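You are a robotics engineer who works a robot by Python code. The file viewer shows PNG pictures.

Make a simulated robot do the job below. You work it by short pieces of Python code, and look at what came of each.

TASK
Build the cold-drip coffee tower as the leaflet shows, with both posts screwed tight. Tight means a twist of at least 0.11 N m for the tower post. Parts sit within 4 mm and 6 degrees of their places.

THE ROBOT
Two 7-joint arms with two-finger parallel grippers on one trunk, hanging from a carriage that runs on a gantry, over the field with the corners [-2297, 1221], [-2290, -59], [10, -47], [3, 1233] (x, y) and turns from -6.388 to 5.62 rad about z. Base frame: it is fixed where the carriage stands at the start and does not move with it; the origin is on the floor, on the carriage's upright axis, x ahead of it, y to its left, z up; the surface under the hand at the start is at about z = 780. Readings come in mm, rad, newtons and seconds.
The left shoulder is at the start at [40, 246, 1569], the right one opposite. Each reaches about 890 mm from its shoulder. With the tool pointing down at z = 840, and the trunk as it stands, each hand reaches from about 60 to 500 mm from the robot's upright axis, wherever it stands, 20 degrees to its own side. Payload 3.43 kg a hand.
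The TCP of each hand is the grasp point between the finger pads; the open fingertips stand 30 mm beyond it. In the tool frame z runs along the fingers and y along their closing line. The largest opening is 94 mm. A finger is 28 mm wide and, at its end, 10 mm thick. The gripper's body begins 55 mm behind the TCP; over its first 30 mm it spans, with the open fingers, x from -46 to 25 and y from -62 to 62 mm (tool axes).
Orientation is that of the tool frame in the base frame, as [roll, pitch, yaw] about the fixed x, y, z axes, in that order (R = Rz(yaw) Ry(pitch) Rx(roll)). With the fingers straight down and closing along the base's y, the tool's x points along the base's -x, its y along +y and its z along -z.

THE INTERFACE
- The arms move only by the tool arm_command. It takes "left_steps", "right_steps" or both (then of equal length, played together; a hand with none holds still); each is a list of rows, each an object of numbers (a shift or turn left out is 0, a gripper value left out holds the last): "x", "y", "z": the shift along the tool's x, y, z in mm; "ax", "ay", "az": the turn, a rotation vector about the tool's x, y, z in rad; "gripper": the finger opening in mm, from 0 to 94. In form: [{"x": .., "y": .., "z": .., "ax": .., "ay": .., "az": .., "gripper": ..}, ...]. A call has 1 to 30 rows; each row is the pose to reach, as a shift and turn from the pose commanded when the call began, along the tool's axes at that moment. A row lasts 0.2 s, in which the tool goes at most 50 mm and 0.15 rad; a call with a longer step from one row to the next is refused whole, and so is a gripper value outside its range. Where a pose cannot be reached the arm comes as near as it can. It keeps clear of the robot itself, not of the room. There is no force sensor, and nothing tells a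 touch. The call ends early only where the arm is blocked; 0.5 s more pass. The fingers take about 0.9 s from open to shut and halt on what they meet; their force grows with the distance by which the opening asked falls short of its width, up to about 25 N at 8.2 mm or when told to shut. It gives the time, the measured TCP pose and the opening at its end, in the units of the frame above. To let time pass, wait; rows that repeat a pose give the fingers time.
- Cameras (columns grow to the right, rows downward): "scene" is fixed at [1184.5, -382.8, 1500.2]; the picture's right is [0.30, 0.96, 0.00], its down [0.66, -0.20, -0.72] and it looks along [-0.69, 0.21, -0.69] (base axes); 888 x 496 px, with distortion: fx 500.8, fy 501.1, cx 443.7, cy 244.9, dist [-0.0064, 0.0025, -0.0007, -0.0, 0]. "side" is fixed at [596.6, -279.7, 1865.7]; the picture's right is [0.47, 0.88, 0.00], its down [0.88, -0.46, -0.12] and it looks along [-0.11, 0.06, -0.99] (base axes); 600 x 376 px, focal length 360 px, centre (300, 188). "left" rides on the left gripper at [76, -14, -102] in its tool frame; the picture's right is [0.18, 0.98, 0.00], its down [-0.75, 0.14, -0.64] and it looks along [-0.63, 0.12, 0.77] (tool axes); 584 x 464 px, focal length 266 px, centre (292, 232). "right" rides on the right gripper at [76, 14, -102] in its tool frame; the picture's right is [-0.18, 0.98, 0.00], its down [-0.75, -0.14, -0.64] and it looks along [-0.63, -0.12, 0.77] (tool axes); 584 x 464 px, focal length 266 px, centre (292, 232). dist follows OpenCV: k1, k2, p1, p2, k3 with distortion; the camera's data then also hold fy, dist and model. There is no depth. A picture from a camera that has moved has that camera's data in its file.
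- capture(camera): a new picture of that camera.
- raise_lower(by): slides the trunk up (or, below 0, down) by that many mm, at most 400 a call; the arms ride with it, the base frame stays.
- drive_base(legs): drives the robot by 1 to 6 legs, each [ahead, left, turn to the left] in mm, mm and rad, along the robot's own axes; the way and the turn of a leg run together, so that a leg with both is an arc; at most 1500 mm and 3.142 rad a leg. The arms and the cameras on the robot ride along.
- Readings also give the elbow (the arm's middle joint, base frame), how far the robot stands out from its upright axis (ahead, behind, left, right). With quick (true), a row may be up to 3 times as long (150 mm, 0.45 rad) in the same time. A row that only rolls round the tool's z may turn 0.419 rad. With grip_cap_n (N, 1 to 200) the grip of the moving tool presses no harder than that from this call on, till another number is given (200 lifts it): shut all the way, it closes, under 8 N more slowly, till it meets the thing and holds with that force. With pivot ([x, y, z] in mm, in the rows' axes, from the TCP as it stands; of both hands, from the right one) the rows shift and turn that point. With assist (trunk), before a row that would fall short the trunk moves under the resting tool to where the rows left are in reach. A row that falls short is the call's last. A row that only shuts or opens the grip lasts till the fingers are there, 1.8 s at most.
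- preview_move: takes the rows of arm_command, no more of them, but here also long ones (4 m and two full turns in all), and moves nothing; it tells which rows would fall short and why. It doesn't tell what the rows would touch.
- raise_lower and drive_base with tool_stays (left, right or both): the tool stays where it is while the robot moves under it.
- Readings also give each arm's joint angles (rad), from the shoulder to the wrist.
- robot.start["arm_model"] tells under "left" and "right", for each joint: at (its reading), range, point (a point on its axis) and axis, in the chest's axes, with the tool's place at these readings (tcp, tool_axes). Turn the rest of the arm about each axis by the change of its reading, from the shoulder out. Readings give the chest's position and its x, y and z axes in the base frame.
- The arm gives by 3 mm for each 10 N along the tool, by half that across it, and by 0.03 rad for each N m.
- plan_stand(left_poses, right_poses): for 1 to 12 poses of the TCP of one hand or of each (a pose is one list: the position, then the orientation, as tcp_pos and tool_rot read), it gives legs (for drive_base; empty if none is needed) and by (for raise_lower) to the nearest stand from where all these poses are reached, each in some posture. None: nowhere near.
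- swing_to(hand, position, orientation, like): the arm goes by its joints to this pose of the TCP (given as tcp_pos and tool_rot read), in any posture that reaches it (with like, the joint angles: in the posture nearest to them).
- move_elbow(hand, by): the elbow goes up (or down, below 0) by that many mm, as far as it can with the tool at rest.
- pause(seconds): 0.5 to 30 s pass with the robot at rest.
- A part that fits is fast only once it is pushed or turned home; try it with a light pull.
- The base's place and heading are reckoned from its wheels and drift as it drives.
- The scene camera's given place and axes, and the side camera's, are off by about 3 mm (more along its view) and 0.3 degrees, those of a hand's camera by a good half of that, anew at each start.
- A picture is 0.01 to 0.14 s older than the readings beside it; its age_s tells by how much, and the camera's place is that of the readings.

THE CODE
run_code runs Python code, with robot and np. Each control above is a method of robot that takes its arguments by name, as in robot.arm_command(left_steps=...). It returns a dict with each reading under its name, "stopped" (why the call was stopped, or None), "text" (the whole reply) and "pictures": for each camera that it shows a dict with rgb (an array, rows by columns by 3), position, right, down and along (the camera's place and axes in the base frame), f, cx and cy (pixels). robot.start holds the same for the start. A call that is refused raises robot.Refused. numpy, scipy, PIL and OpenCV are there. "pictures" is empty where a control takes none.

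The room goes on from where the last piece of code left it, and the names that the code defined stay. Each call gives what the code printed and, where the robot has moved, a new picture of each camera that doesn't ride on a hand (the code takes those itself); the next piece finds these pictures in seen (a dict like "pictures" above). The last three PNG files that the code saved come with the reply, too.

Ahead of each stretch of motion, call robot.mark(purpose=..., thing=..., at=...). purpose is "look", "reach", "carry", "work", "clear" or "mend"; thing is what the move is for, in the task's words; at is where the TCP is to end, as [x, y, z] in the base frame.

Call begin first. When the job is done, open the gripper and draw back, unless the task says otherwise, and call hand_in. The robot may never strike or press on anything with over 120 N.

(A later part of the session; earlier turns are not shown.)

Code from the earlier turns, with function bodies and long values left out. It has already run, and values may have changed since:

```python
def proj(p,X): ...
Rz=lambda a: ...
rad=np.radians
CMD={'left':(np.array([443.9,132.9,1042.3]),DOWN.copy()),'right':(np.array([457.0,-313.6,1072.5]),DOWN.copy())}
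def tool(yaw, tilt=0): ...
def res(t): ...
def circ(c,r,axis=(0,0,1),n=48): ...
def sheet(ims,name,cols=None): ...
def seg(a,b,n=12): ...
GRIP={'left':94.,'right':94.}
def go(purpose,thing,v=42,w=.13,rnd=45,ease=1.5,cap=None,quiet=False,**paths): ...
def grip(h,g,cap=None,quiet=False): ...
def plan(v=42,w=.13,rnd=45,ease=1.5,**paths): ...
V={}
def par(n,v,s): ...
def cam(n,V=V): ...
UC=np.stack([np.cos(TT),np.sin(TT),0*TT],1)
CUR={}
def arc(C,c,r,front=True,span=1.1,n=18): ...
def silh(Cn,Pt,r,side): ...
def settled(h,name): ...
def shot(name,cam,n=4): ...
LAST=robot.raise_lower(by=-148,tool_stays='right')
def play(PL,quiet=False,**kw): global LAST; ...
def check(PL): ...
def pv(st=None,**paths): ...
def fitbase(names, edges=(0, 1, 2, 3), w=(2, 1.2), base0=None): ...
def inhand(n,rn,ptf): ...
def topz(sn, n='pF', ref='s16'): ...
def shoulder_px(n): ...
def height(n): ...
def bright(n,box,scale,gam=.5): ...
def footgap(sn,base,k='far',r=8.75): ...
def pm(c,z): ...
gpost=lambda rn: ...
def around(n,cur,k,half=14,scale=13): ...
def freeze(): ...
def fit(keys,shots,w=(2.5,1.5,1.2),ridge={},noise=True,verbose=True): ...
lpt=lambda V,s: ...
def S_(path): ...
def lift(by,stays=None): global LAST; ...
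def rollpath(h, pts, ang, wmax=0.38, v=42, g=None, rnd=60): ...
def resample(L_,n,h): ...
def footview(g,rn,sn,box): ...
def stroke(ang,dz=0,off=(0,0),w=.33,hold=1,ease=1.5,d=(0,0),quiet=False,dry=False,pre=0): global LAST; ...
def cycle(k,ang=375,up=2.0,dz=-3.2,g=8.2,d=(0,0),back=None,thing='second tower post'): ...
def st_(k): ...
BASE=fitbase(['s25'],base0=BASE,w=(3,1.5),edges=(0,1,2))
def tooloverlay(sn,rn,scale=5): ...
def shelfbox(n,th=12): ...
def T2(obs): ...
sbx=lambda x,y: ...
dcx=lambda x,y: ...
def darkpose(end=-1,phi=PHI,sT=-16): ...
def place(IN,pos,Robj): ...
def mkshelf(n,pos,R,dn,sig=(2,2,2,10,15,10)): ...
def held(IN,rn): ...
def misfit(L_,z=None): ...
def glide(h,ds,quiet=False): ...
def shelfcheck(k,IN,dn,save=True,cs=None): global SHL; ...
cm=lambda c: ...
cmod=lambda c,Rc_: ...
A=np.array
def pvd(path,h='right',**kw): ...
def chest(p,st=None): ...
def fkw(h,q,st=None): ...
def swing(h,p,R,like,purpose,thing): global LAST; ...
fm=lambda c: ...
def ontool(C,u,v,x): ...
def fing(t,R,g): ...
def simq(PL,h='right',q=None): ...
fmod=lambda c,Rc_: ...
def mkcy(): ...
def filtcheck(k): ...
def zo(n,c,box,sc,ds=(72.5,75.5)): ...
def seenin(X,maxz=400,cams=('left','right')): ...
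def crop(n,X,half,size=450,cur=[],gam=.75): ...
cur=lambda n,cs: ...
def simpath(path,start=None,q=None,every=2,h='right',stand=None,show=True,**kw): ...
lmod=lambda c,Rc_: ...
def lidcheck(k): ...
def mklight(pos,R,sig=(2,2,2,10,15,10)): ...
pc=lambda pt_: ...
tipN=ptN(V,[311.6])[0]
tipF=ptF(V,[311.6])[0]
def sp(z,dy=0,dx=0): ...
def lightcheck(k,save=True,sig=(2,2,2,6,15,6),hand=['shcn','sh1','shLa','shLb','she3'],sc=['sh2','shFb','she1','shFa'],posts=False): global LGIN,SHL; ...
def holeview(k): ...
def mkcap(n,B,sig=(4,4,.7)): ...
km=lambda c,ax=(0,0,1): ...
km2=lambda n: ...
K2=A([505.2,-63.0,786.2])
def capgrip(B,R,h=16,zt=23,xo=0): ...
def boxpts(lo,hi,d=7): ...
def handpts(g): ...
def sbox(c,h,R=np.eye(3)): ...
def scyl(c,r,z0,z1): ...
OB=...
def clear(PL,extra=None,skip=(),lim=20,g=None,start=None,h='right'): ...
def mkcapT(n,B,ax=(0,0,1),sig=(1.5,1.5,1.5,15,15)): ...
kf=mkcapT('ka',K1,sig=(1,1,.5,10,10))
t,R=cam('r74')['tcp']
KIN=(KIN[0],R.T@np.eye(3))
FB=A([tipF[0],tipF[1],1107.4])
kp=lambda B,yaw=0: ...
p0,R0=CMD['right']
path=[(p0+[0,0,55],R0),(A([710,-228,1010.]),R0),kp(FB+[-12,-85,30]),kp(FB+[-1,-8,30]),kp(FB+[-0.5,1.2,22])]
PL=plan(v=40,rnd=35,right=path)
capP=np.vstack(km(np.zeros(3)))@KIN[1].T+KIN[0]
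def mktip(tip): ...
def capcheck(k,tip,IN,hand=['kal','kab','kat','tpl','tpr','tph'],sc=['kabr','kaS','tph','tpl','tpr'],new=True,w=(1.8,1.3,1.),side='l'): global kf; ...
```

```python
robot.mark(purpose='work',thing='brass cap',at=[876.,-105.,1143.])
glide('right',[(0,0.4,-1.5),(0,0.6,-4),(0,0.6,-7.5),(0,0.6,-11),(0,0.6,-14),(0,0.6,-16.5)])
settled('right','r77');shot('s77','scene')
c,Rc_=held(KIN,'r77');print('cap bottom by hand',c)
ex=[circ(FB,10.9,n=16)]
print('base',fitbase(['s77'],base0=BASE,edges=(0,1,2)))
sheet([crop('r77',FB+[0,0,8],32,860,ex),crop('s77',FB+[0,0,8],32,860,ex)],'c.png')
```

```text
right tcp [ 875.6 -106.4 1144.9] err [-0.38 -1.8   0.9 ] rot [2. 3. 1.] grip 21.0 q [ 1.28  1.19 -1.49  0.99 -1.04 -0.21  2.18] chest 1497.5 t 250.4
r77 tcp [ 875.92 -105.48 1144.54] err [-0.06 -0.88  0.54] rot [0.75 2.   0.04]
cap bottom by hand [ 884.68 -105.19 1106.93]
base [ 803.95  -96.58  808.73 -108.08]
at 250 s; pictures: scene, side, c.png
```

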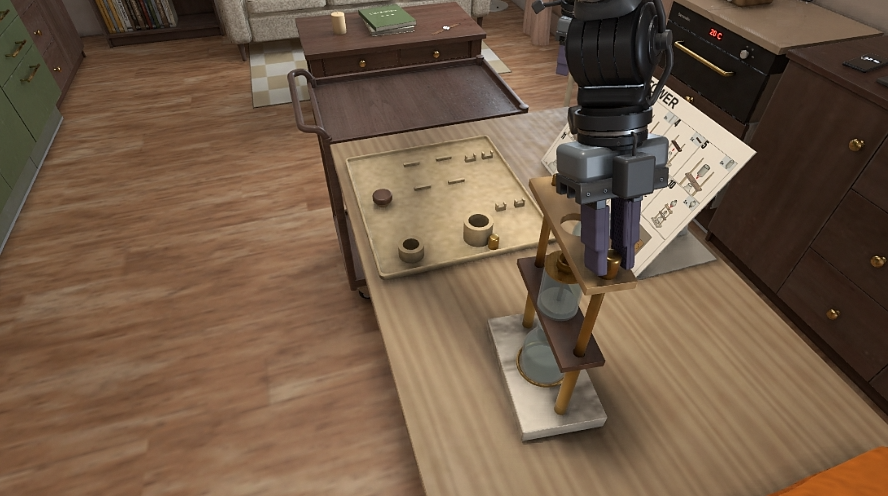

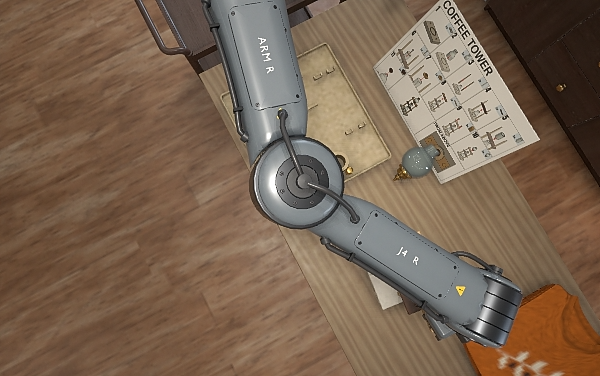

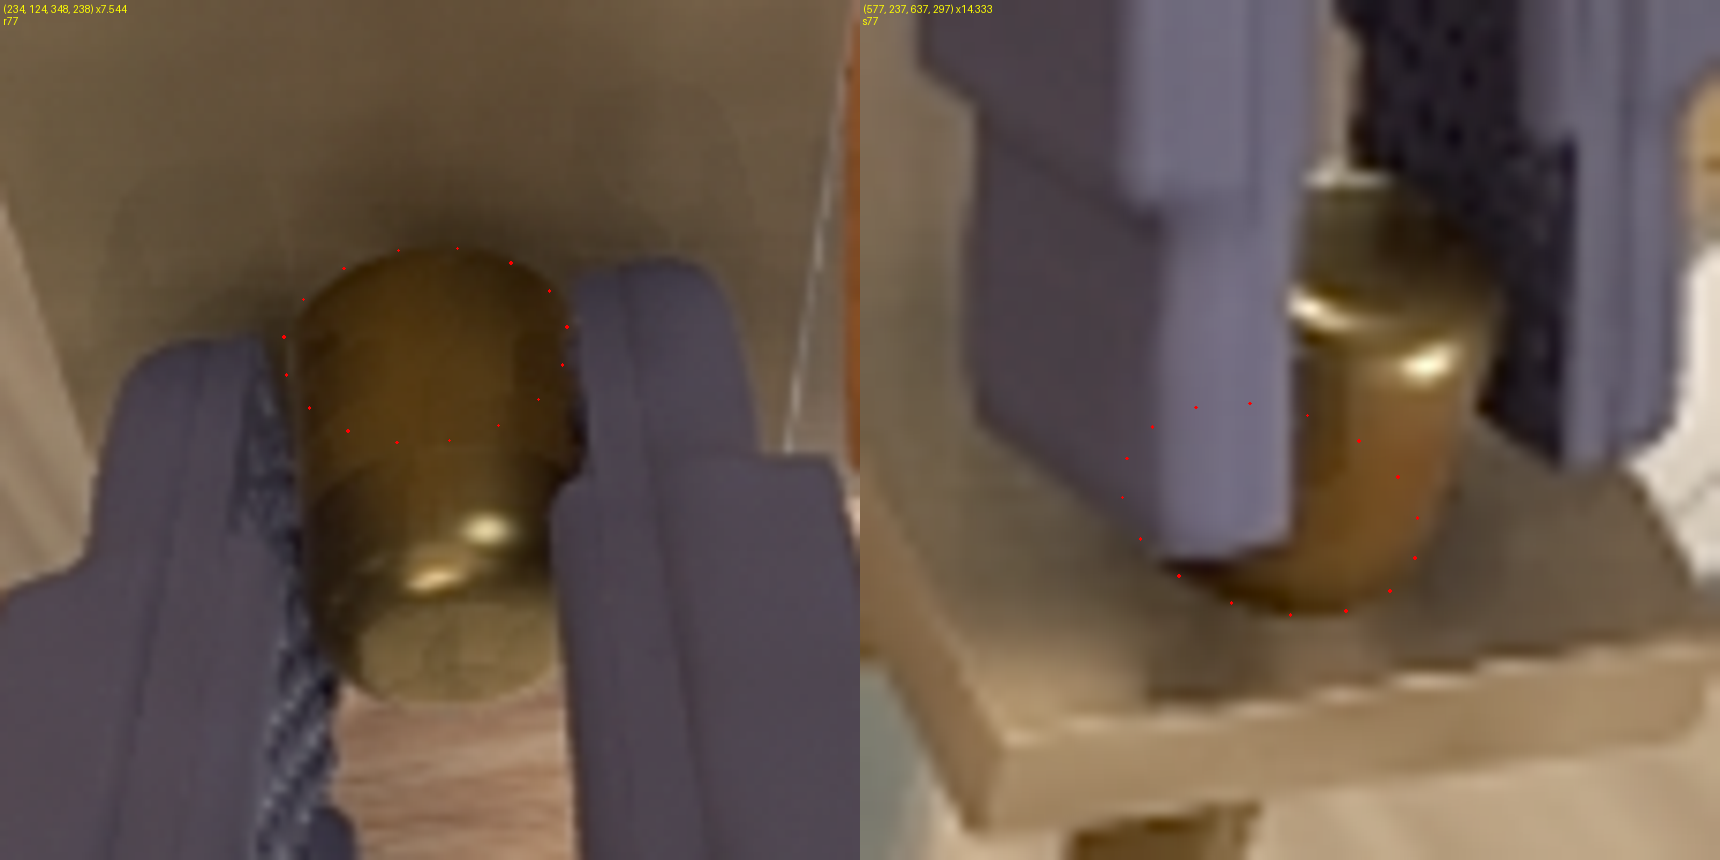

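```python
glide('right',[(0,0,-1.7),(0,0,-3.5)])
settled('right','r78');shot('s78','scene')
R2=tool(31);g2=capgrip(K2,R2,h=19,zt=23,xo=4.5)[0];print(g2)
rimc=lambda x,z:seg([x,-110,z],[x,-20,z],16)
ex=fing(g2,R2,34)[::3]
sheet([crop(n,K2+[12,0,6],45,600,ex+[rimc(528,796)]) for n in('s66','d66','r11')]+[crop('r45',K2+[12,0,6],45,600,[rimc(528,796)]),crop('r43',K2+[12,0,6],55,600,[rimc(528,796)]),crop('s78',FB+[0,0,8],32,600,[circ(FB,10.9,n=16)])],'c.png',3)
```

```text
right tcp [ 875.8 -106.3 1144.9] err [-0.18 -1.7   4.4 ] rot [2. 3. 1.] grip 21.0 q [ 1.28  1.19 -1.49  0.99 -1.04 -0.21  2.19] chest 1497.6 t 251.0
r78 tcp [ 876.12 -105.41 1144.54] err [ 0.14 -0.82  4.04] rot [ 1.25  1.99 -0.  ]
[509.06 -60.68 828.2 ]
at 251 s; pictures: scene, side, c.png
```

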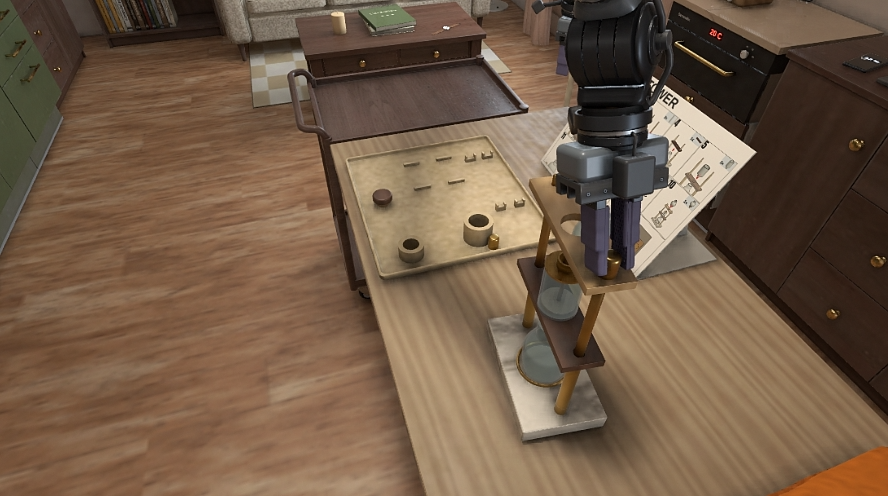

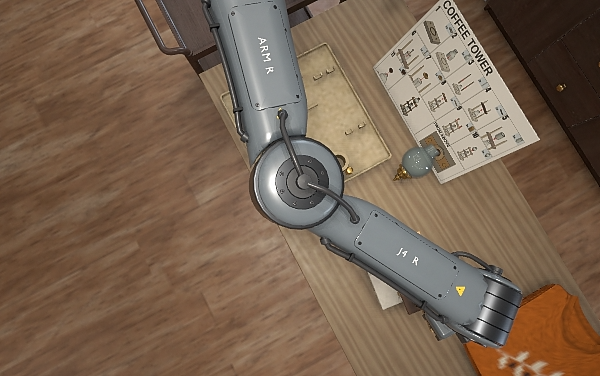

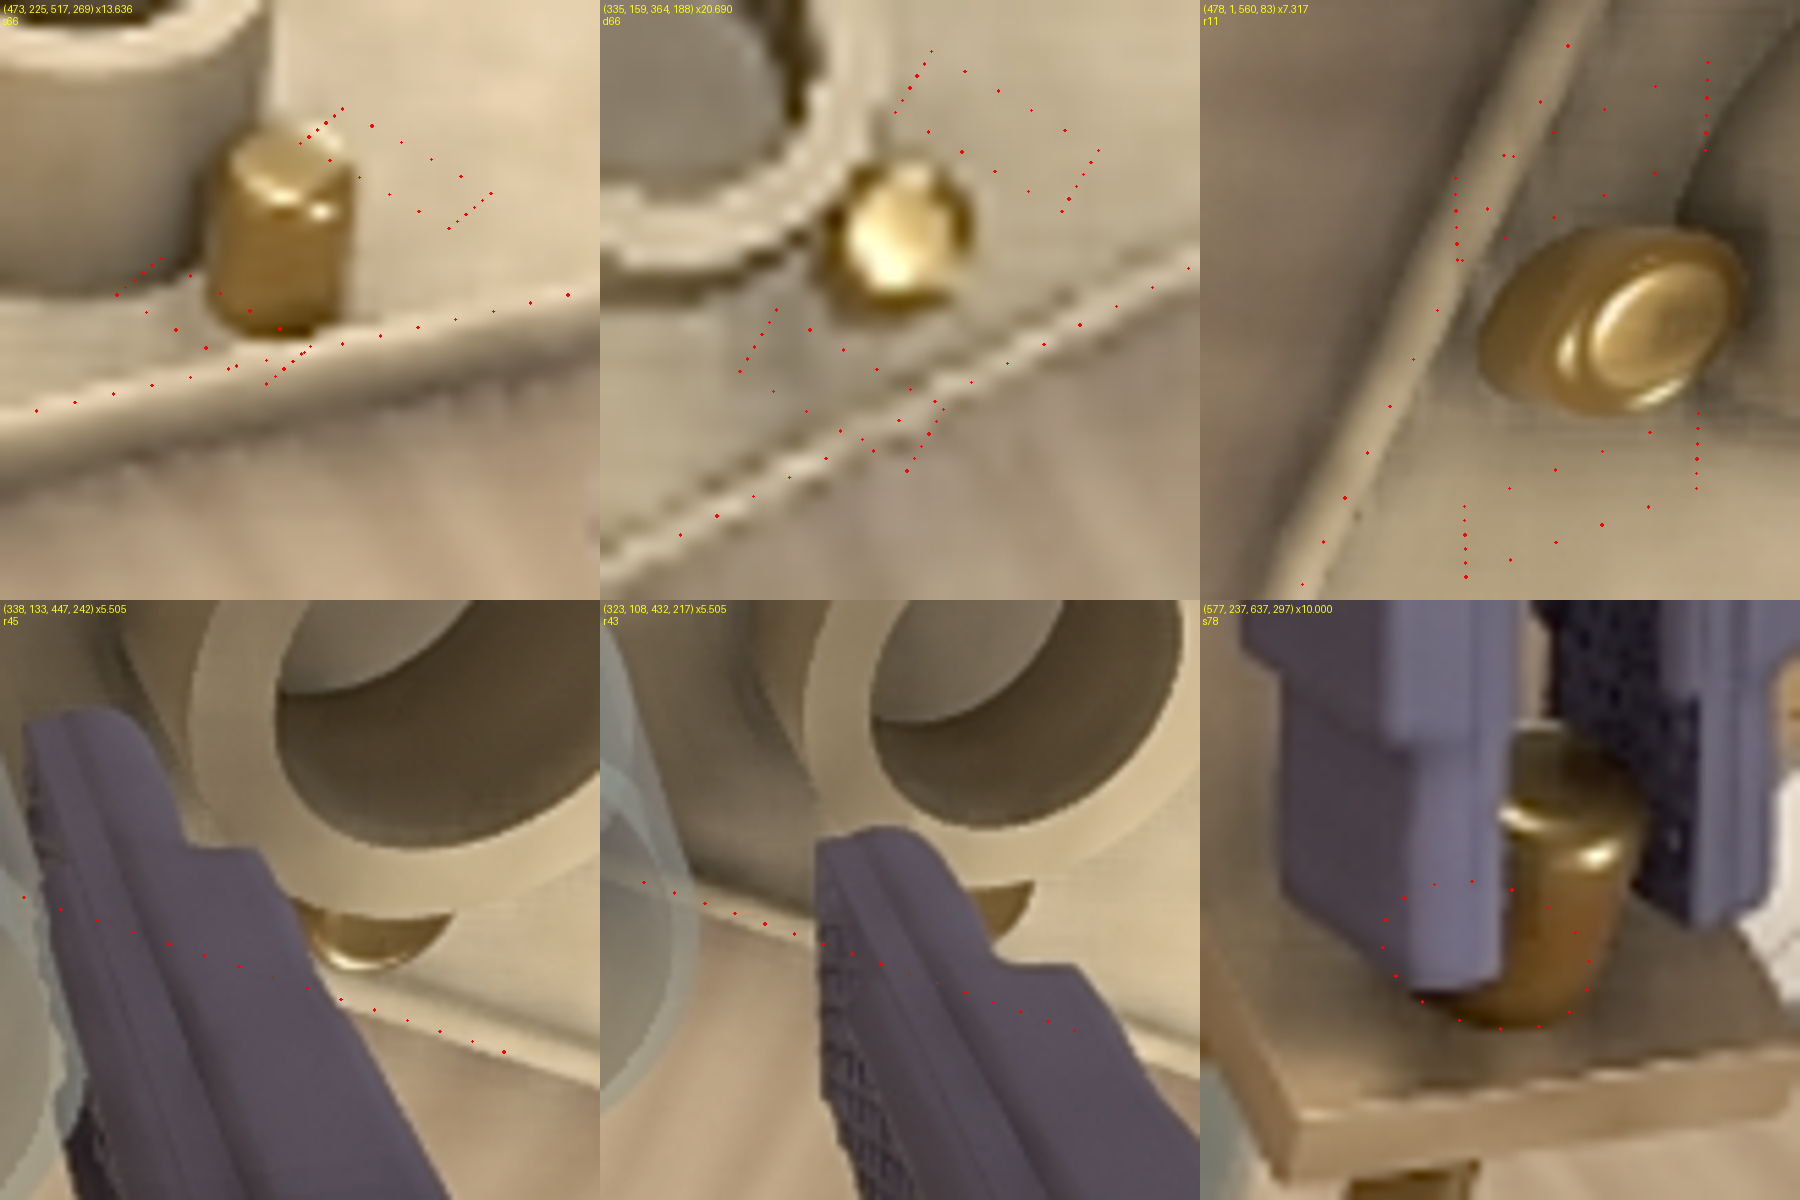

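```python
OB['capF']=scyl(FB,11,1107,1135);OB['trim']=sbox(A([528,-105,790.]),A([4,215,5.]))
p0,R0=CMD['right'];keep=(CMD['right'],GRIP['right']);pa=p0+[0,0,4];CMD['right']=(pa,R0);GRIP['right']=34.
path=[(pa-R0[:,2]*40,R0,34),(A([790,-185,1180.]),tool(5,20),34),(A([610,-170,1040.]),tool(22,8),34),(g2+[6,0,85],R2,34),(g2+[0,0,50],R2,34),(g2,R2,34)]
PL,q=simpath(path,every=3,v=42,rnd=30);clear(PL,lim=15);CMD['right'],GRIP['right']=keep;print(res(check(PL)[1]))
NB=A([tipN[0],tipN[1],1107.3])
for yw in(31,0):
  Rn=tool(yw);cg=lambda B:capgrip(B,Rn,h=19,zt=23,xo=4.5)
  back=[(g2+[0,0,65],R2),(A([600,-120,1030.]),tool((31+yw)/2)),cg(NB+[-60,-25,35]),cg(NB+[-5,-2,32]),cg(NB+[0,0,22]),cg(NB)]
  PL2,q2=simpath(back,start=(g2,R2),q=q,every=1,rnd=30,v=36)
  al=PL['right'][::3]+PL['right'][-1:]+PL2['right'];print(len(al),res(pv(None,right=[x[:2] for x in al[-30:]])))
```

```text
[ 847. -120. 1181.] [ 1.32  1.32 -1.46  1.21 -1.14 -0.25  2.25] [ 150. -567.  -24.] 0.0
   [ 757. -182. 1155.] [ 1.23  1.62 -1.52  1.61 -1.04 -0.2   2.25] [  56. -586.   -4.] 0.0
   [ 661. -174. 1080.] [ 1.11  1.64 -1.66  1.81 -0.88 -0.23  2.24] [  46. -586.   -6.] 0.0
   [ 581. -137. 1001.] [ 1.01  1.47 -1.77  1.84 -0.76 -0.3   2.26] [  92. -580.  -40.] 0.0
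   [521. -68. 920.] [ 0.92  1.15 -1.82  1.69 -0.74 -0.34  2.31] [ 169. -542. -107.] 0.0
   [509. -61. 828.] [ 0.79  0.93 -1.86  1.38 -0.57 -0.28  2.26] [ 195. -499. -166.] 0.0
    ('fing', 'trim') (3.7, 17, [509.0, -61.0, 828.0])
    ('fing', 'capF') (4.4, 2, [865.0, -109.0, 1163.0])
    ('fing', 'rb') (5.9, 16, [509.0, -61.0, 842.0])
    ('fing', 'light') (8.1, 1, [875.0, -105.0, 1148.0])
    ('fing', 'tray') (11.7, 17, [509.0, -61.0, 828.0])
    ('fing', 'tipF') (11.8, 1, [873.0, -105.0, 1151.0])
ok
   [509. -61. 839.] [ 0.81  0.95 -1.86  1.43 -0.59 -0.29  2.26] [ 193. -505. -159.] 0.0
   [509. -61. 873.] [ 0.85  1.03 -1.84  1.55 -0.65 -0.33  2.29] [ 185. -521. -138.] 0.0
   [518. -66. 904.] [ 0.9   1.11 -1.83  1.64 -0.71 -0.33  2.3 ] [ 175. -536. -117.] 0.1
   [534. -77. 931.] [ 0.95  1.18 -1.82  1.69 -0.76 -0.31  2.28] [ 163. -548.  -97.] 0.0
   [552. -89. 957.] [ 0.99  1.25 -1.8   1.72 -0.81 -0.28  2.26] [ 149. -559.  -79.] 0.0
   [ 569. -100.  984.] [ 1.04  1.32 -1.78  1.75 -0.87 -0.24  2.23] [ 135. -567.  -63.] 0.0
   [ 586. -111. 1010.] [ 1.08  1.38 -1.76  1.76 -0.93 -0.21  2.2 ] [ 120. -573.  -49.] 0.0
   [ 603. -118. 1038.] [ 1.13  1.43 -1.72  1.77 -1.   -0.17  2.18] [ 109. -577.  -38.] 0.0
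   [ 617. -118. 1068.] [ 1.19  1.46 -1.68  1.78 -1.09 -0.14  2.17] [ 103. -579.  -29.] 0.0
   [ 631. -116. 1099.] [ 1.24  1.47 -1.64  1.78 -1.19 -0.11  2.16] [ 100. -580.  -23.] 0.0
   [ 644. -114. 1129.] [ 1.3   1.48 -1.6   1.76 -1.28 -0.08  2.15] [  99. -581.  -17.] 0.0
   [ 658. -112. 1159.] [ 1.35  1.48 -1.56  1.73 -1.37 -0.05  2.13] [ 101. -581.  -13.] 0.0
   [ 681. -105. 1181.] [ 1.4   1.44 -1.53  1.64 -1.44 -0.03  2.08] [ 115. -578.  -12.] 0.0
   [ 712.  -92. 1181.] [ 1.46  1.35 -1.59  1.48 -1.44 -0.01  2.01] [ 144. -570.  -12.] 0.0
   [ 729.  -85. 1160.] [ 1.43  1.29 -1.61  1.37 -1.39 -0.    1.96] [ 162. -563.  -19.] 0.0
   [ 729.  -85. 1149.] [ 1.41  1.28 -1.62  1.36 -1.36 -0.    1.96] [ 164. -562.  -22.] 0.0
23 ok
   [509. -61. 839.] [ 0.81  0.95 -1.86  1.43 -0.59 -0.29  2.26] [ 193. -505. -159.] 0.0
   [509. -61. 873.] [ 0.85  1.03 -1.84  1.55 -0.65 -0.33  2.29] [ 185. -521. -138.] 0.0
   [518. -66. 904.] [ 0.9   1.11 -1.82  1.64 -0.71 -0.33  2.32] [ 175. -536. -117.] 0.1
   [534. -77. 931.] [ 0.94  1.18 -1.8   1.69 -0.76 -0.31  2.36] [ 162. -549.  -98.] 0.1
   [552. -89. 957.] [ 0.98  1.25 -1.78  1.72 -0.82 -0.28  2.38] [ 148. -559.  -80.] 0.1
   [ 569. -100.  984.] [ 1.02  1.32 -1.76  1.75 -0.87 -0.25  2.41] [ 134. -567.  -64.] 0.0
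   [ 587. -111. 1010.] [ 1.06  1.38 -1.73  1.76 -0.93 -0.21  2.43] [ 120. -573.  -50.] 0.0
   [ 603. -118. 1038.] [ 1.11  1.43 -1.69  1.77 -1.01 -0.17  2.46] [ 108. -577.  -38.] 0.0
   [ 617. -118. 1068.] [ 1.16  1.46 -1.65  1.78 -1.1  -0.14  2.51] [ 102. -579.  -30.] 0.0
   [ 631. -117. 1099.] [ 1.21  1.48 -1.61  1.77 -1.19 -0.11  2.55] [  99. -581.  -23.] 0.0
   [ 645. -115. 1129.] [ 1.27  1.48 -1.57  1.76 -1.28 -0.08  2.59] [  98. -581.  -18.] 0.0
   [ 659. -114. 1159.] [ 1.32  1.48 -1.52  1.73 -1.38 -0.05  2.62] [  99. -581.  -14.] 0.0
   [ 682. -107. 1181.] [ 1.47  1.44 -1.61  1.64 -1.43 -0.02  2.62] [ 114. -578.   -9.] 0.0
   [ 712.  -95. 1181.] [ 1.48  1.36 -1.61  1.48 -1.44 -0.01  2.55] [ 142. -571.  -11.] 0.0
   [ 730.  -88. 1160.] [ 1.45  1.29 -1.63  1.37 -1.39  0.    2.5 ] [ 161. -564.  -17.] 0.0
   [ 730.  -88. 1149.] [ 1.43  1.29 -1.64  1.36 -1.36  0.    2.5 ] [ 163. -563.  -20.] 0.0
23 ok
at 251 s; pictures: scene, side
```

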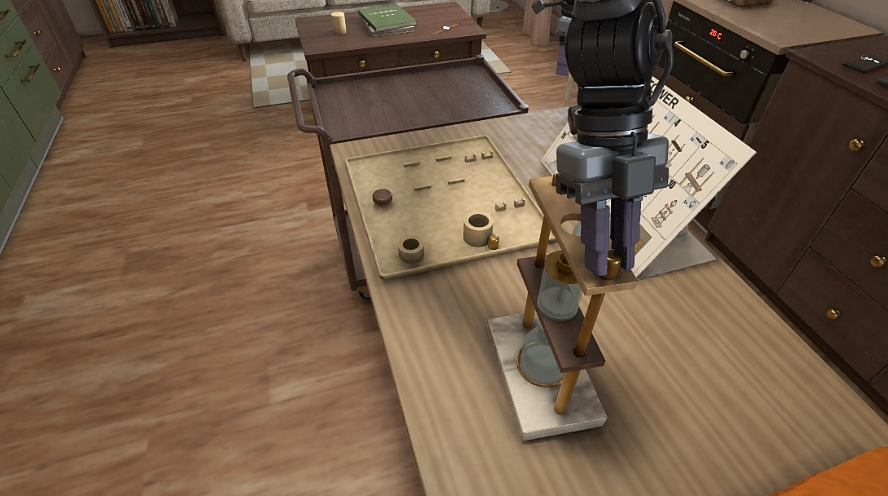

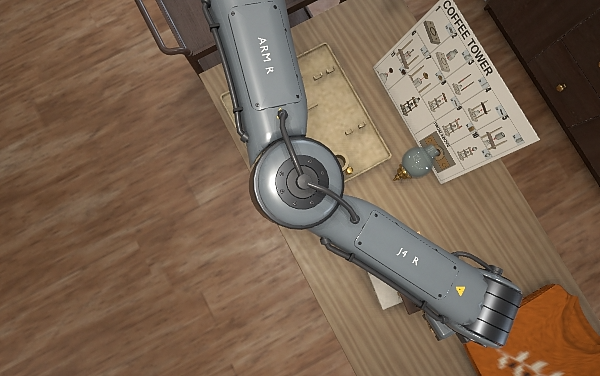

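```python
robot.mark(purpose='clear',thing='brass cap',at=[float(x) for x in pa-R0[:,2]*52])
play({'right':[(pa,R0,0.),(pa,R0,34.)]},True)
path=[(pa-R0[:,2]*52,R0,34),(A([790,-185,1185.]),tool(5,20),34),(A([610,-170,1040.]),tool(22,8),34),(g2+[6,0,90],R2,34),(g2+[0,0,45],R2,34)]
go('reach','brass cap',v=42,rnd=30,right=path)
t,R=settled('right','r79');shot('s79','scene');shot('d79','side')
print([k for k in CUR if k.startswith('rb')])
par('nr79',np.zeros(6),[1.5,1.5,1,.5,.5,.5])
CUR['rbO']=(lambda V,C:V['rb'][:3]+UC*V['rb'][3],['rb']);CUR['rbI']=(lambda V,C:V['rb'][:3]+UC*V['rb'][4],['rb'])
fit([],{'r79':['rbO','rbI']},w=(4,2.5,1.2));t,R=cam('r79')['tcp'];print(V['nr79'],'true tcp - aim',t-(g2+[0,0,45]))
sheet([crop('r79',K2+[-15,-8,35],65,860,[circ(V['rb'][:3],30.06),circ(V['rb'][:3],20.64)]+km2('k2')[1:]),crop('s79',FB+[0,0,8],32,860,[x[::3] for x in km(FB)])],'c.png')
```

```text
right tcp [508.8 -61.7 873.7] err [-0.26 -1.02  0.5 ] rot [-3. -4. -0.] grip 34.0 q [ 0.89  1.04 -1.88  1.57 -0.65 -0.33  2.31] chest 1494.6 t 255.8
r79 tcp [509.09 -60.97 873.81] err [ 0.03 -0.28  0.61] rot [-2.45 -3.85 -0.91]
['rbo', 'rbi', 'rbb']
{'r79:rbI': (36, 0.5)}
[-0.11  0.52  0.17  0.    0.01 -0.  ] true tcp - aim [-0.08  0.24  0.78]
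at 256 s; pictures: scene, side, c.png
```

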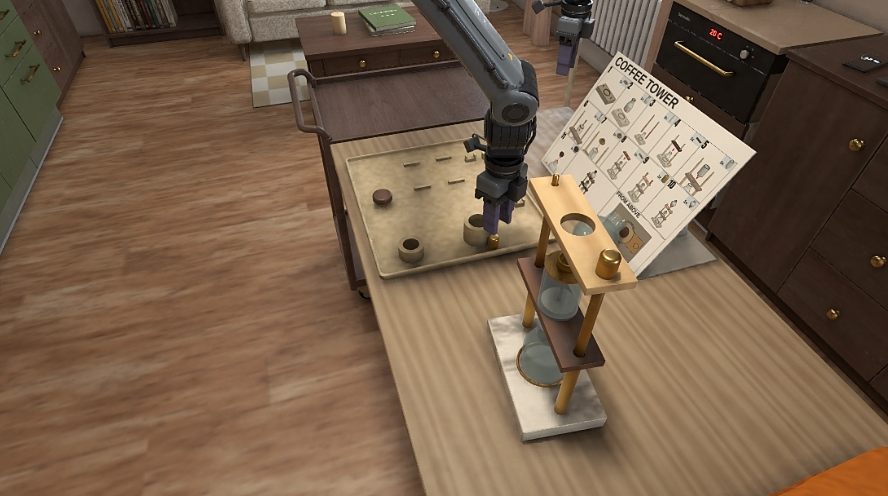

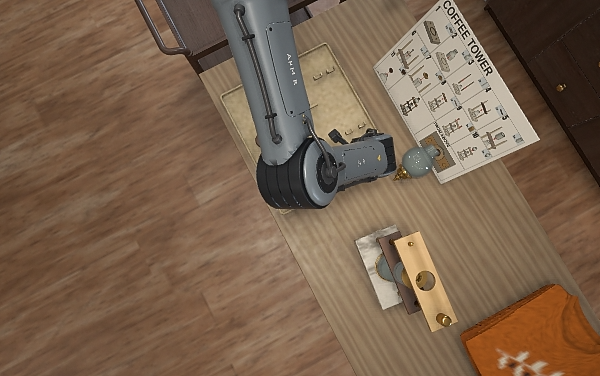

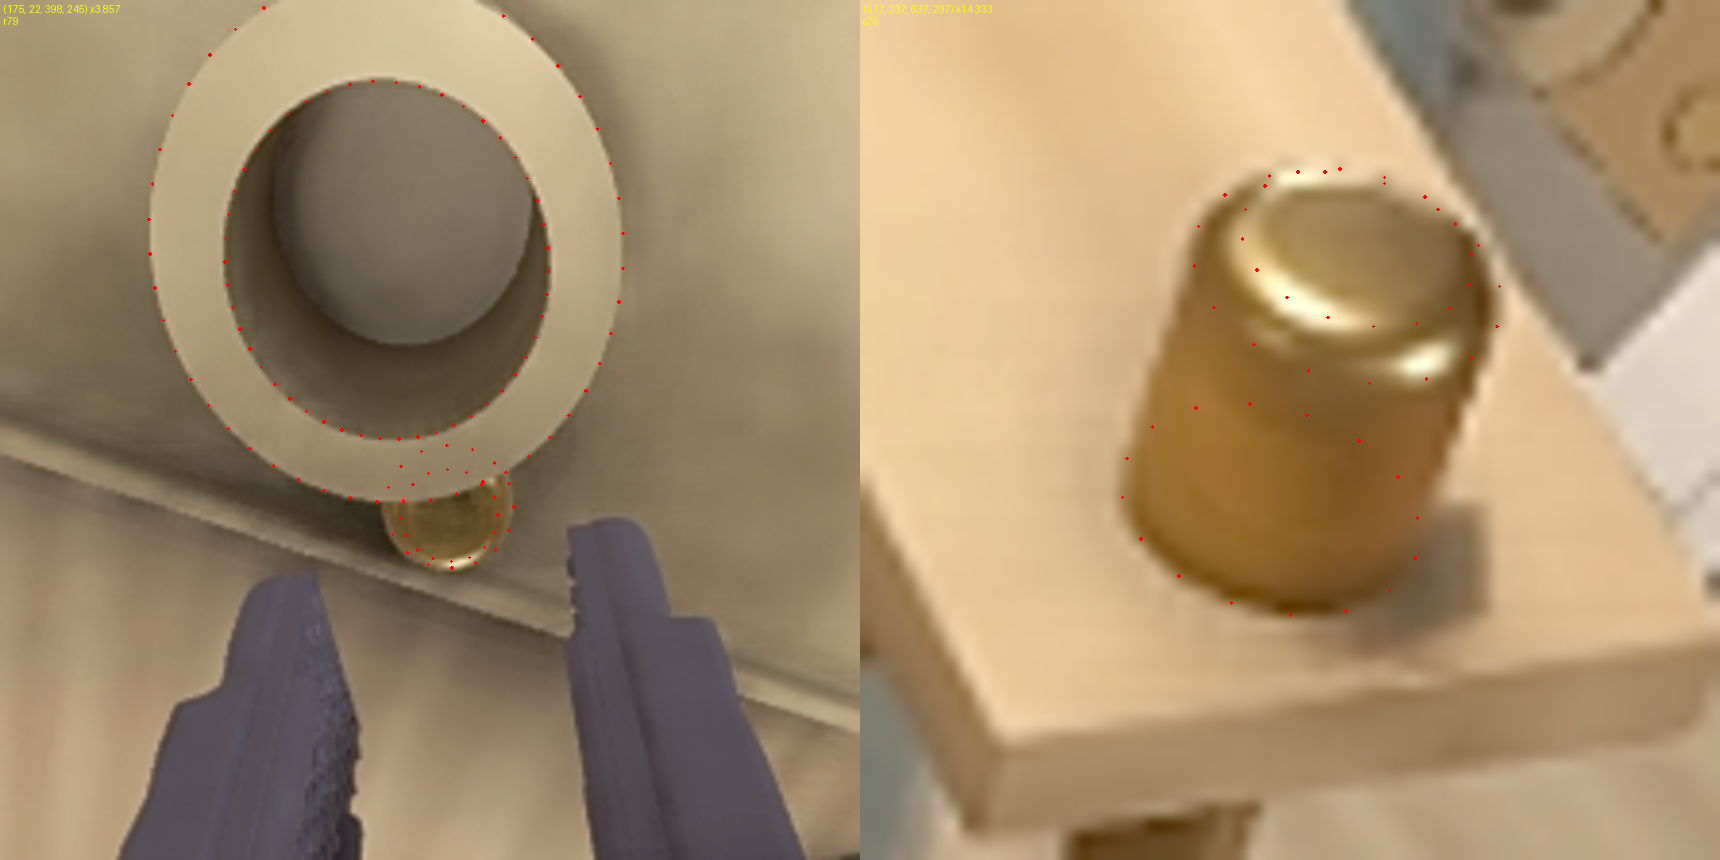

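```python
go('reach','brass cap',v=16,right=[(g2+[0,-0.2,-0.6],R2,34)])
grip('right',0)
assert 19<LAST['right_gripper_width']<23
t,R=settled('right','r80');KIN=(R.T@(K2-t),R.T);print(KIN[0])
KIN=(A([KIN[0][0],0,KIN[0][2]]),R2.T)
p0,R0=CMD['right'];out=Rz(rad(31))@A([1.,0,0])
path=[(p0+out*2+[0,0,10],R0),(p0+out*5+[0,0,65],R0),(A([600,-120,1030.]),tool(10)),kp(NB+[-62,-22,34],-41),kp(NB+[-6,-1,32],-41),kp(NB+[0,0.8,22],-41)]
PL=plan(v=38,rnd=28,right=path);capP=np.vstack(km(np.zeros(3)))@KIN[1].T+KIN[0];clear(PL,capP,g=21,lim=15)
print(max(x[1][6] for x in simq(PL)))
go('carry','brass cap',v=38,rnd=28,right=path)
KIN2=capcheck('81',tipN,KIN,hand=['kal','kab','kat','tph'],sc=['kab','kal0','kar0','tph'],w=(3,2,1.2,1.))
```

```text
right tcp [508.9 -61.8 827.5] err [-0.16 -0.92 -0.1 ] rot [-1. -3. -0.] grip 34.0 q [ 0.82  0.93 -1.91  1.39 -0.55 -0.27  2.28] chest 1496.1 t 257.0
right tcp [508.9 -61.9 827.6] err [-0.16 -1.02  0.  ] rot [-1. -3. -0.] grip 20.8 q [ 0.82  0.93 -1.91  1.39 -0.55 -0.27  2.28] chest 1496.1 t 258.0
r80 tcp [508.62 -61.44 827.58] err [-0.43 -0.55 -0.02] rot [-1.39 -2.74 -0.21]
[ 3.81  0.53 41.37]
    ('held', 'rb') (1.3, 1, [509.0, -61.0, 831.0])
    ('held', 'tray') (2.3, 1, [509.0, -61.0, 831.0])
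    ('fing', 'rb') (3.7, 1, [509.0, -61.0, 831.0])
    ('fing', 'trim') (6.1, 1, [509.0, -61.0, 831.0])
    ('held', 'trim') (6.1, 1, [510.0, -60.0, 837.0])
    ('held', 'table') (6.3, 1, [509.0, -61.0, 831.0])
    ('held', 'tipN') (8.7, 14, [729.0, -88.0, 1171.0])
    ('fing', 'tray') (14.1, 1, [509.0, -61.0, 831.0])
2.80968919446904
right tcp [ 728.5  -89.9 1168.3] err [-0.51 -2.37 -2.37] rot [-1. -3.  4.] grip 20.8 q [ 1.38  1.31 -1.52  1.38 -1.43 -0.03  2.66] chest 1497.2 t 261.3
r81 tcp [ 728.95  -89.17 1168.76] err [-0.05 -1.63 -1.91] rot [-0.31 -2.85  3.29]
{}
ka [ 724.53  -89.01 1127.94    4.51    0.17] +- [0.26 0.2  0.26 5.35 4.99]
tp [ 725.41  -87.75 1107.38] +- [0.26 0.2  0.23]
cap bottom - tip [-0.88 -1.25  5.44] in tool [ 4.31  0.65 39.01] [-0.4  -1.21 -1.8   0.02 -0.06  0.  ]
at 261 s; pictures: scene, side, c.png
```

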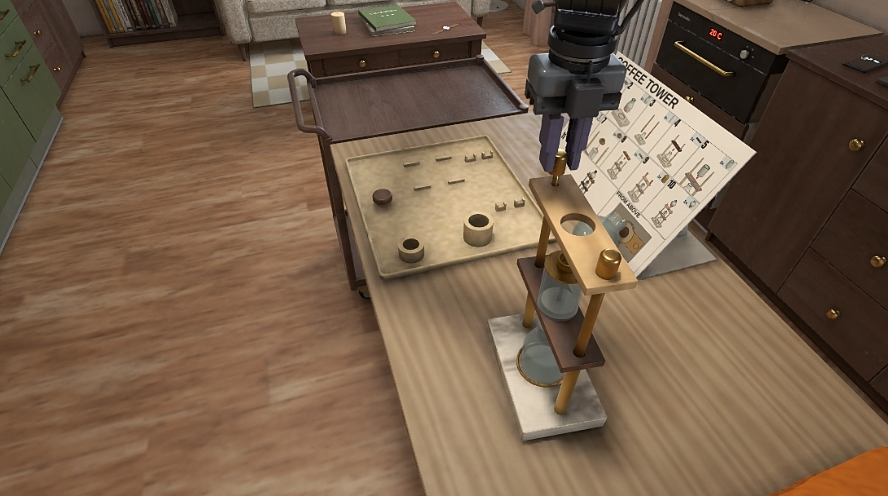

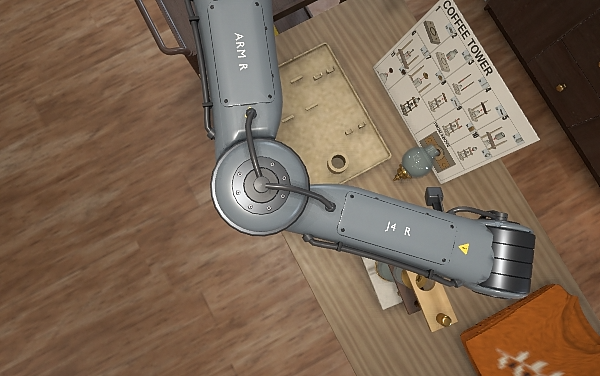

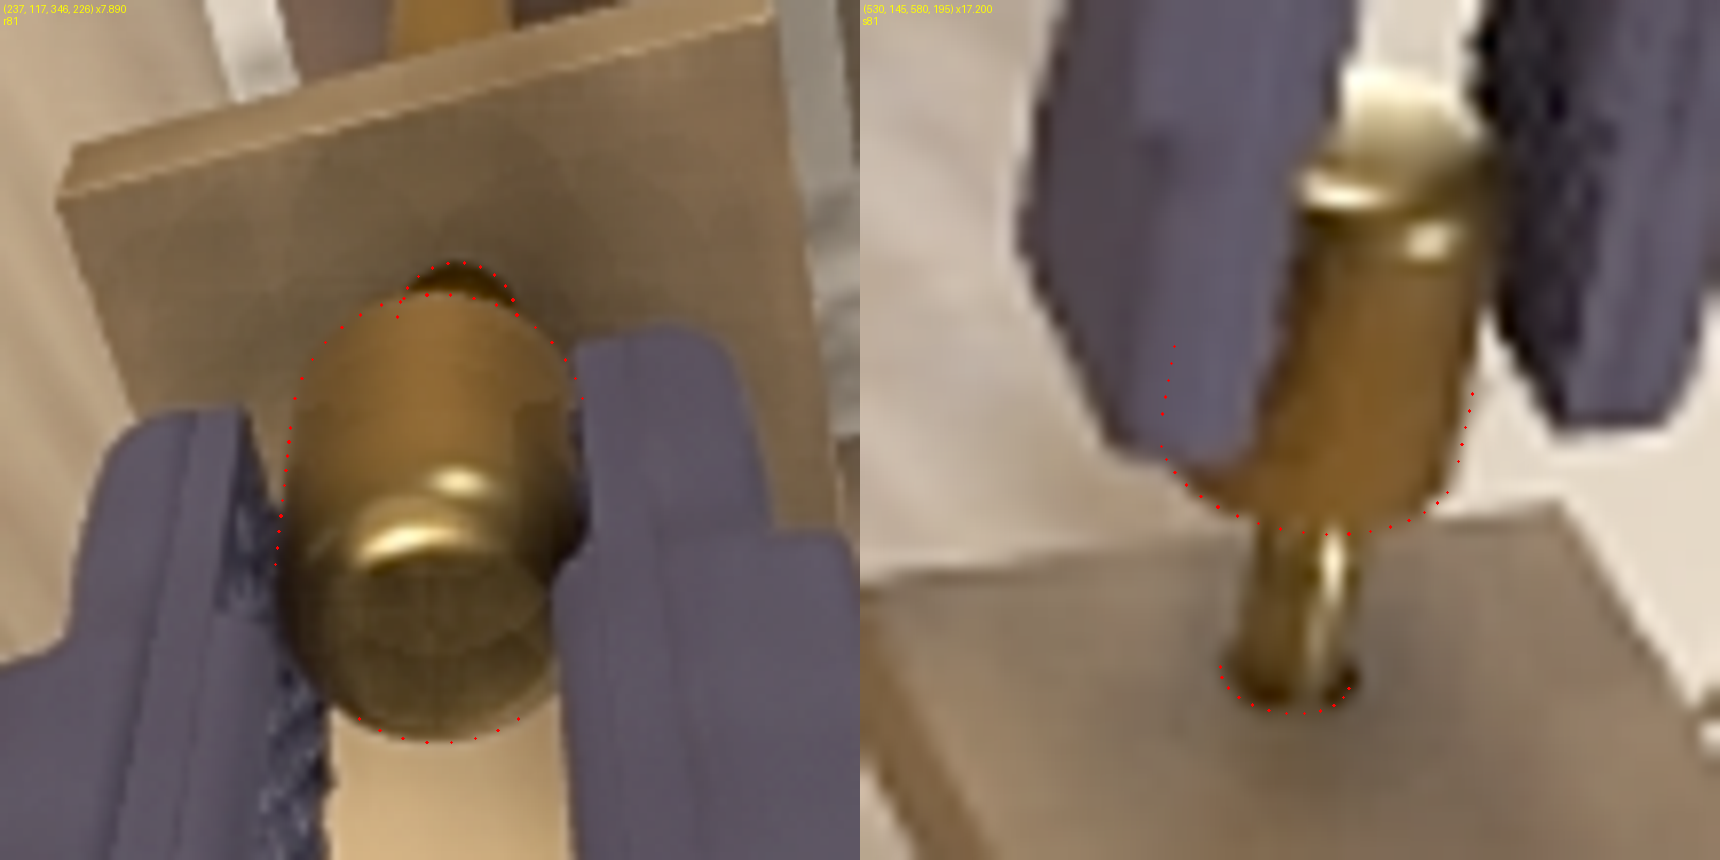

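```python
robot.mark(purpose='work',thing='brass cap',at=[729.,-87.,1147.])
glide('right',[(0.4,0.5,-2),(0.6,0.7,-4.5),(0.6,0.7,-7),(0.6,0.7,-10)])
KIN2=capcheck('82',tipN,KIN,hand=['kal','kab','kat'],sc=['kab','kar0'],w=(3,2,1.2,1.))
```

```text
right tcp [ 728.7  -89.1 1160.2] err [-0.91 -2.27 -0.47] rot [-1. -2.  4.] grip 20.8 q [ 1.36  1.3  -1.52  1.37 -1.41 -0.03  2.66] chest 1497.2 t 262.4
r82 tcp [ 729.32  -88.57 1160.  ] err [-0.29 -1.74 -0.68] rot [-1.38 -2.18  3.27]
{}
ka [ 725.57  -88.22 1119.53    2.27   -1.17] +- [0.58 0.4  0.51 5.43 5.12]
tp [ 725.26  -87.67 1107.4 ] +- [0.26 0.2  0.23]
cap bottom - tip [ 0.32 -0.54 -2.97] in tool [ 4.5   0.51 38.72] [ 0.52 -0.86 -1.74 -0.02 -0.04  0.  ]
at 262 s; pictures: scene, side, c.png
```

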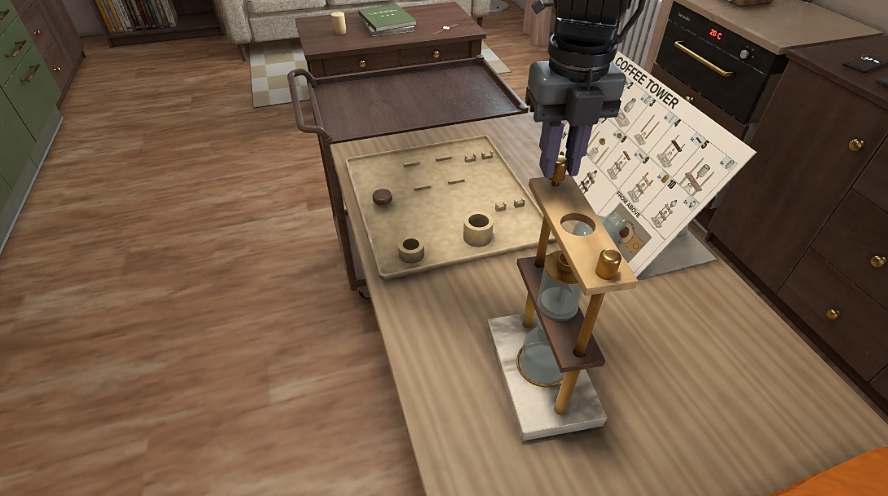

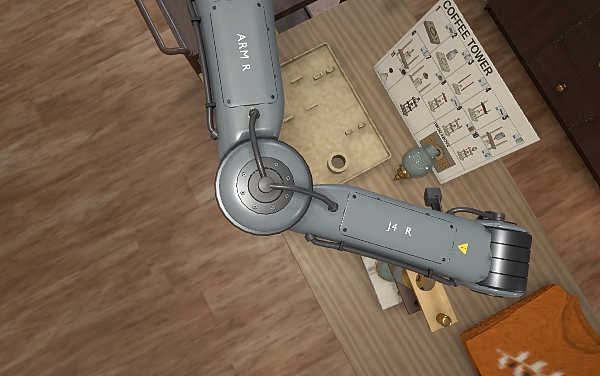

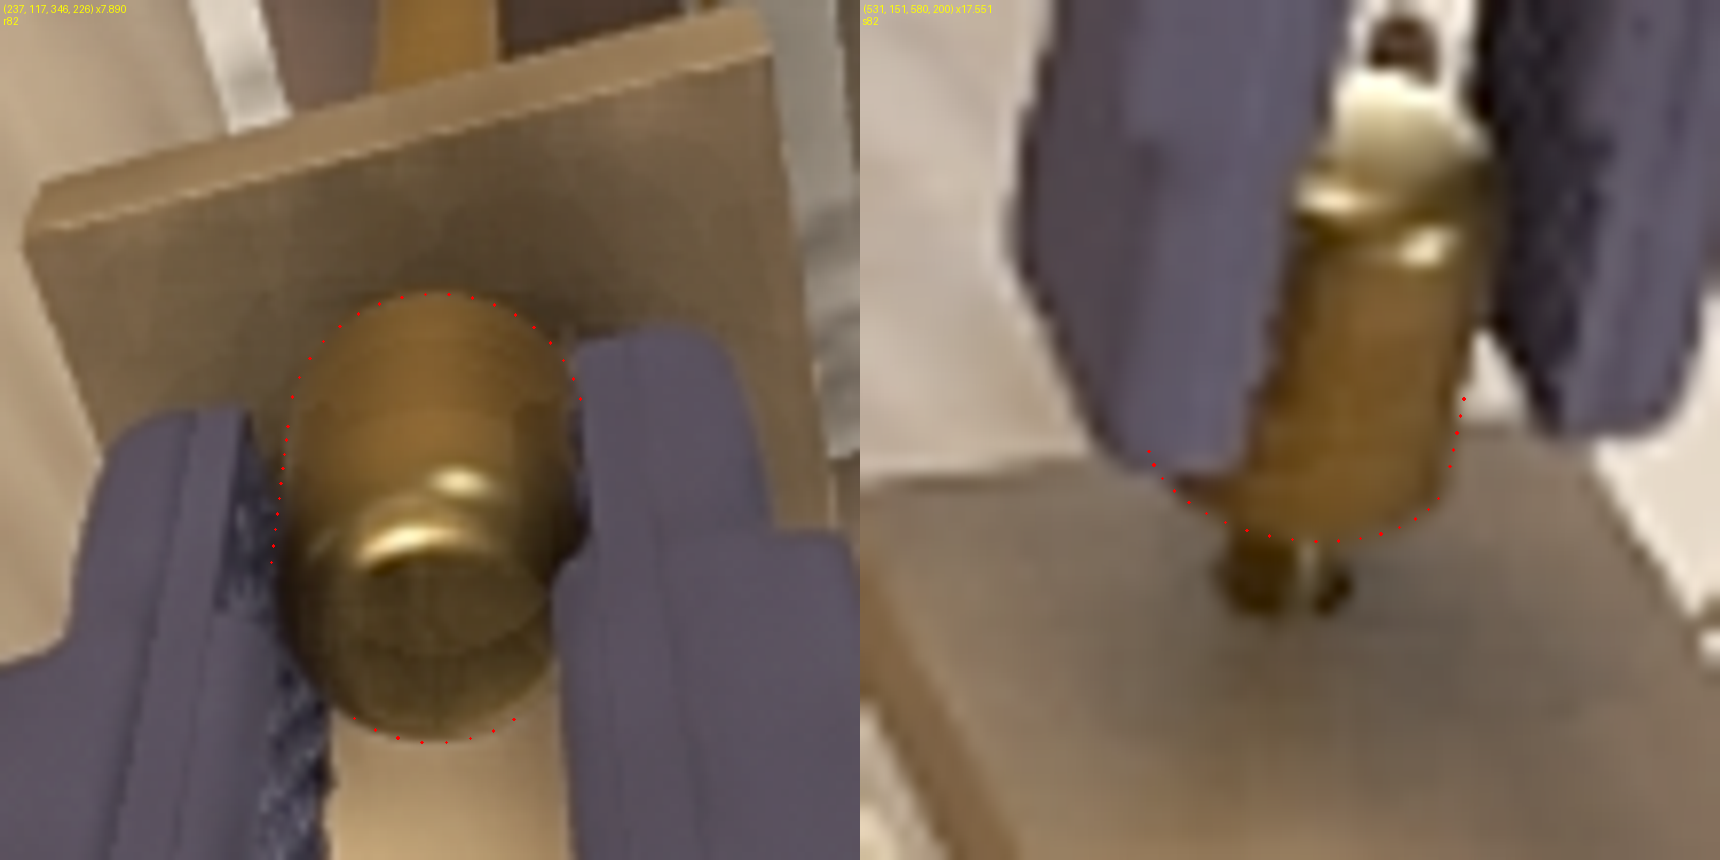

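```python
glide('right',[(0,0.2,-3),(0,0.3,-7),(0,0.3,-10.5),(0,0.3,-13),(0,0.3,-15.5)])
settled('right','r83');shot('s83','scene')
c,Rc_=held(KIN,'r83');print('cap bottom by hand',c)
G0=A([580,121,824.]);print(seenin(G0,450))
sheet([crop('s83',NB+[0,0,8],32,600,[circ(NB,10.9,n=16)])]+[crop(n,G0,95,600) for n in('r11','r26','left0','s66','d66')],'c.png',3)
```

```text
right tcp [ 729.7  -87.9 1148.2] err [ 0.09 -1.37  3.03] rot [-2.  0.  2.] grip 20.8 q [ 1.33  1.29 -1.52  1.36 -1.38 -0.02  2.65] chest 1497.3 t 263.8
r83 tcp [ 730.56  -87.57 1148.59] err [ 0.96 -1.04  3.41] rot [-1.39 -0.47  1.85]
cap bottom by hand [ 726.83  -86.98 1107.21]
[('left0', 380, [267.0, 199.0]), ('r1', 448, [406.0, 158.0]), ('r2', 393, [423.0, 184.0]), ('r3', 394, [423.0, 185.0]), ('r8', 424, [119.0, 161.0]), ('r9', 387, [98.0, 137.0]), ('r10', 388, [98.0, 139.0]), ('r11', 390, [405.0, 193.0]), ('r12', 391, [405.0, 194.0]), ('f7', 356, [12.0, 137.0]), ('r26', 359, [230.0, 120.0]), ('n2a', 447, [193.0, 218.0]), ('n3a', 445, [192.0, 220.0]), ('n4a', 331, [87.0, 105.0]), ('n4b', 363, [113.0, 147.0]), ('n5', 363, [113.0, 147.0]), ('n6', 425, [170.0, 205.0]), ('r44', 272, [521.0, 307.0]), ('r45', 271, [524.0, 308.0])]
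at 264 s; pictures: scene, side, c.png
```

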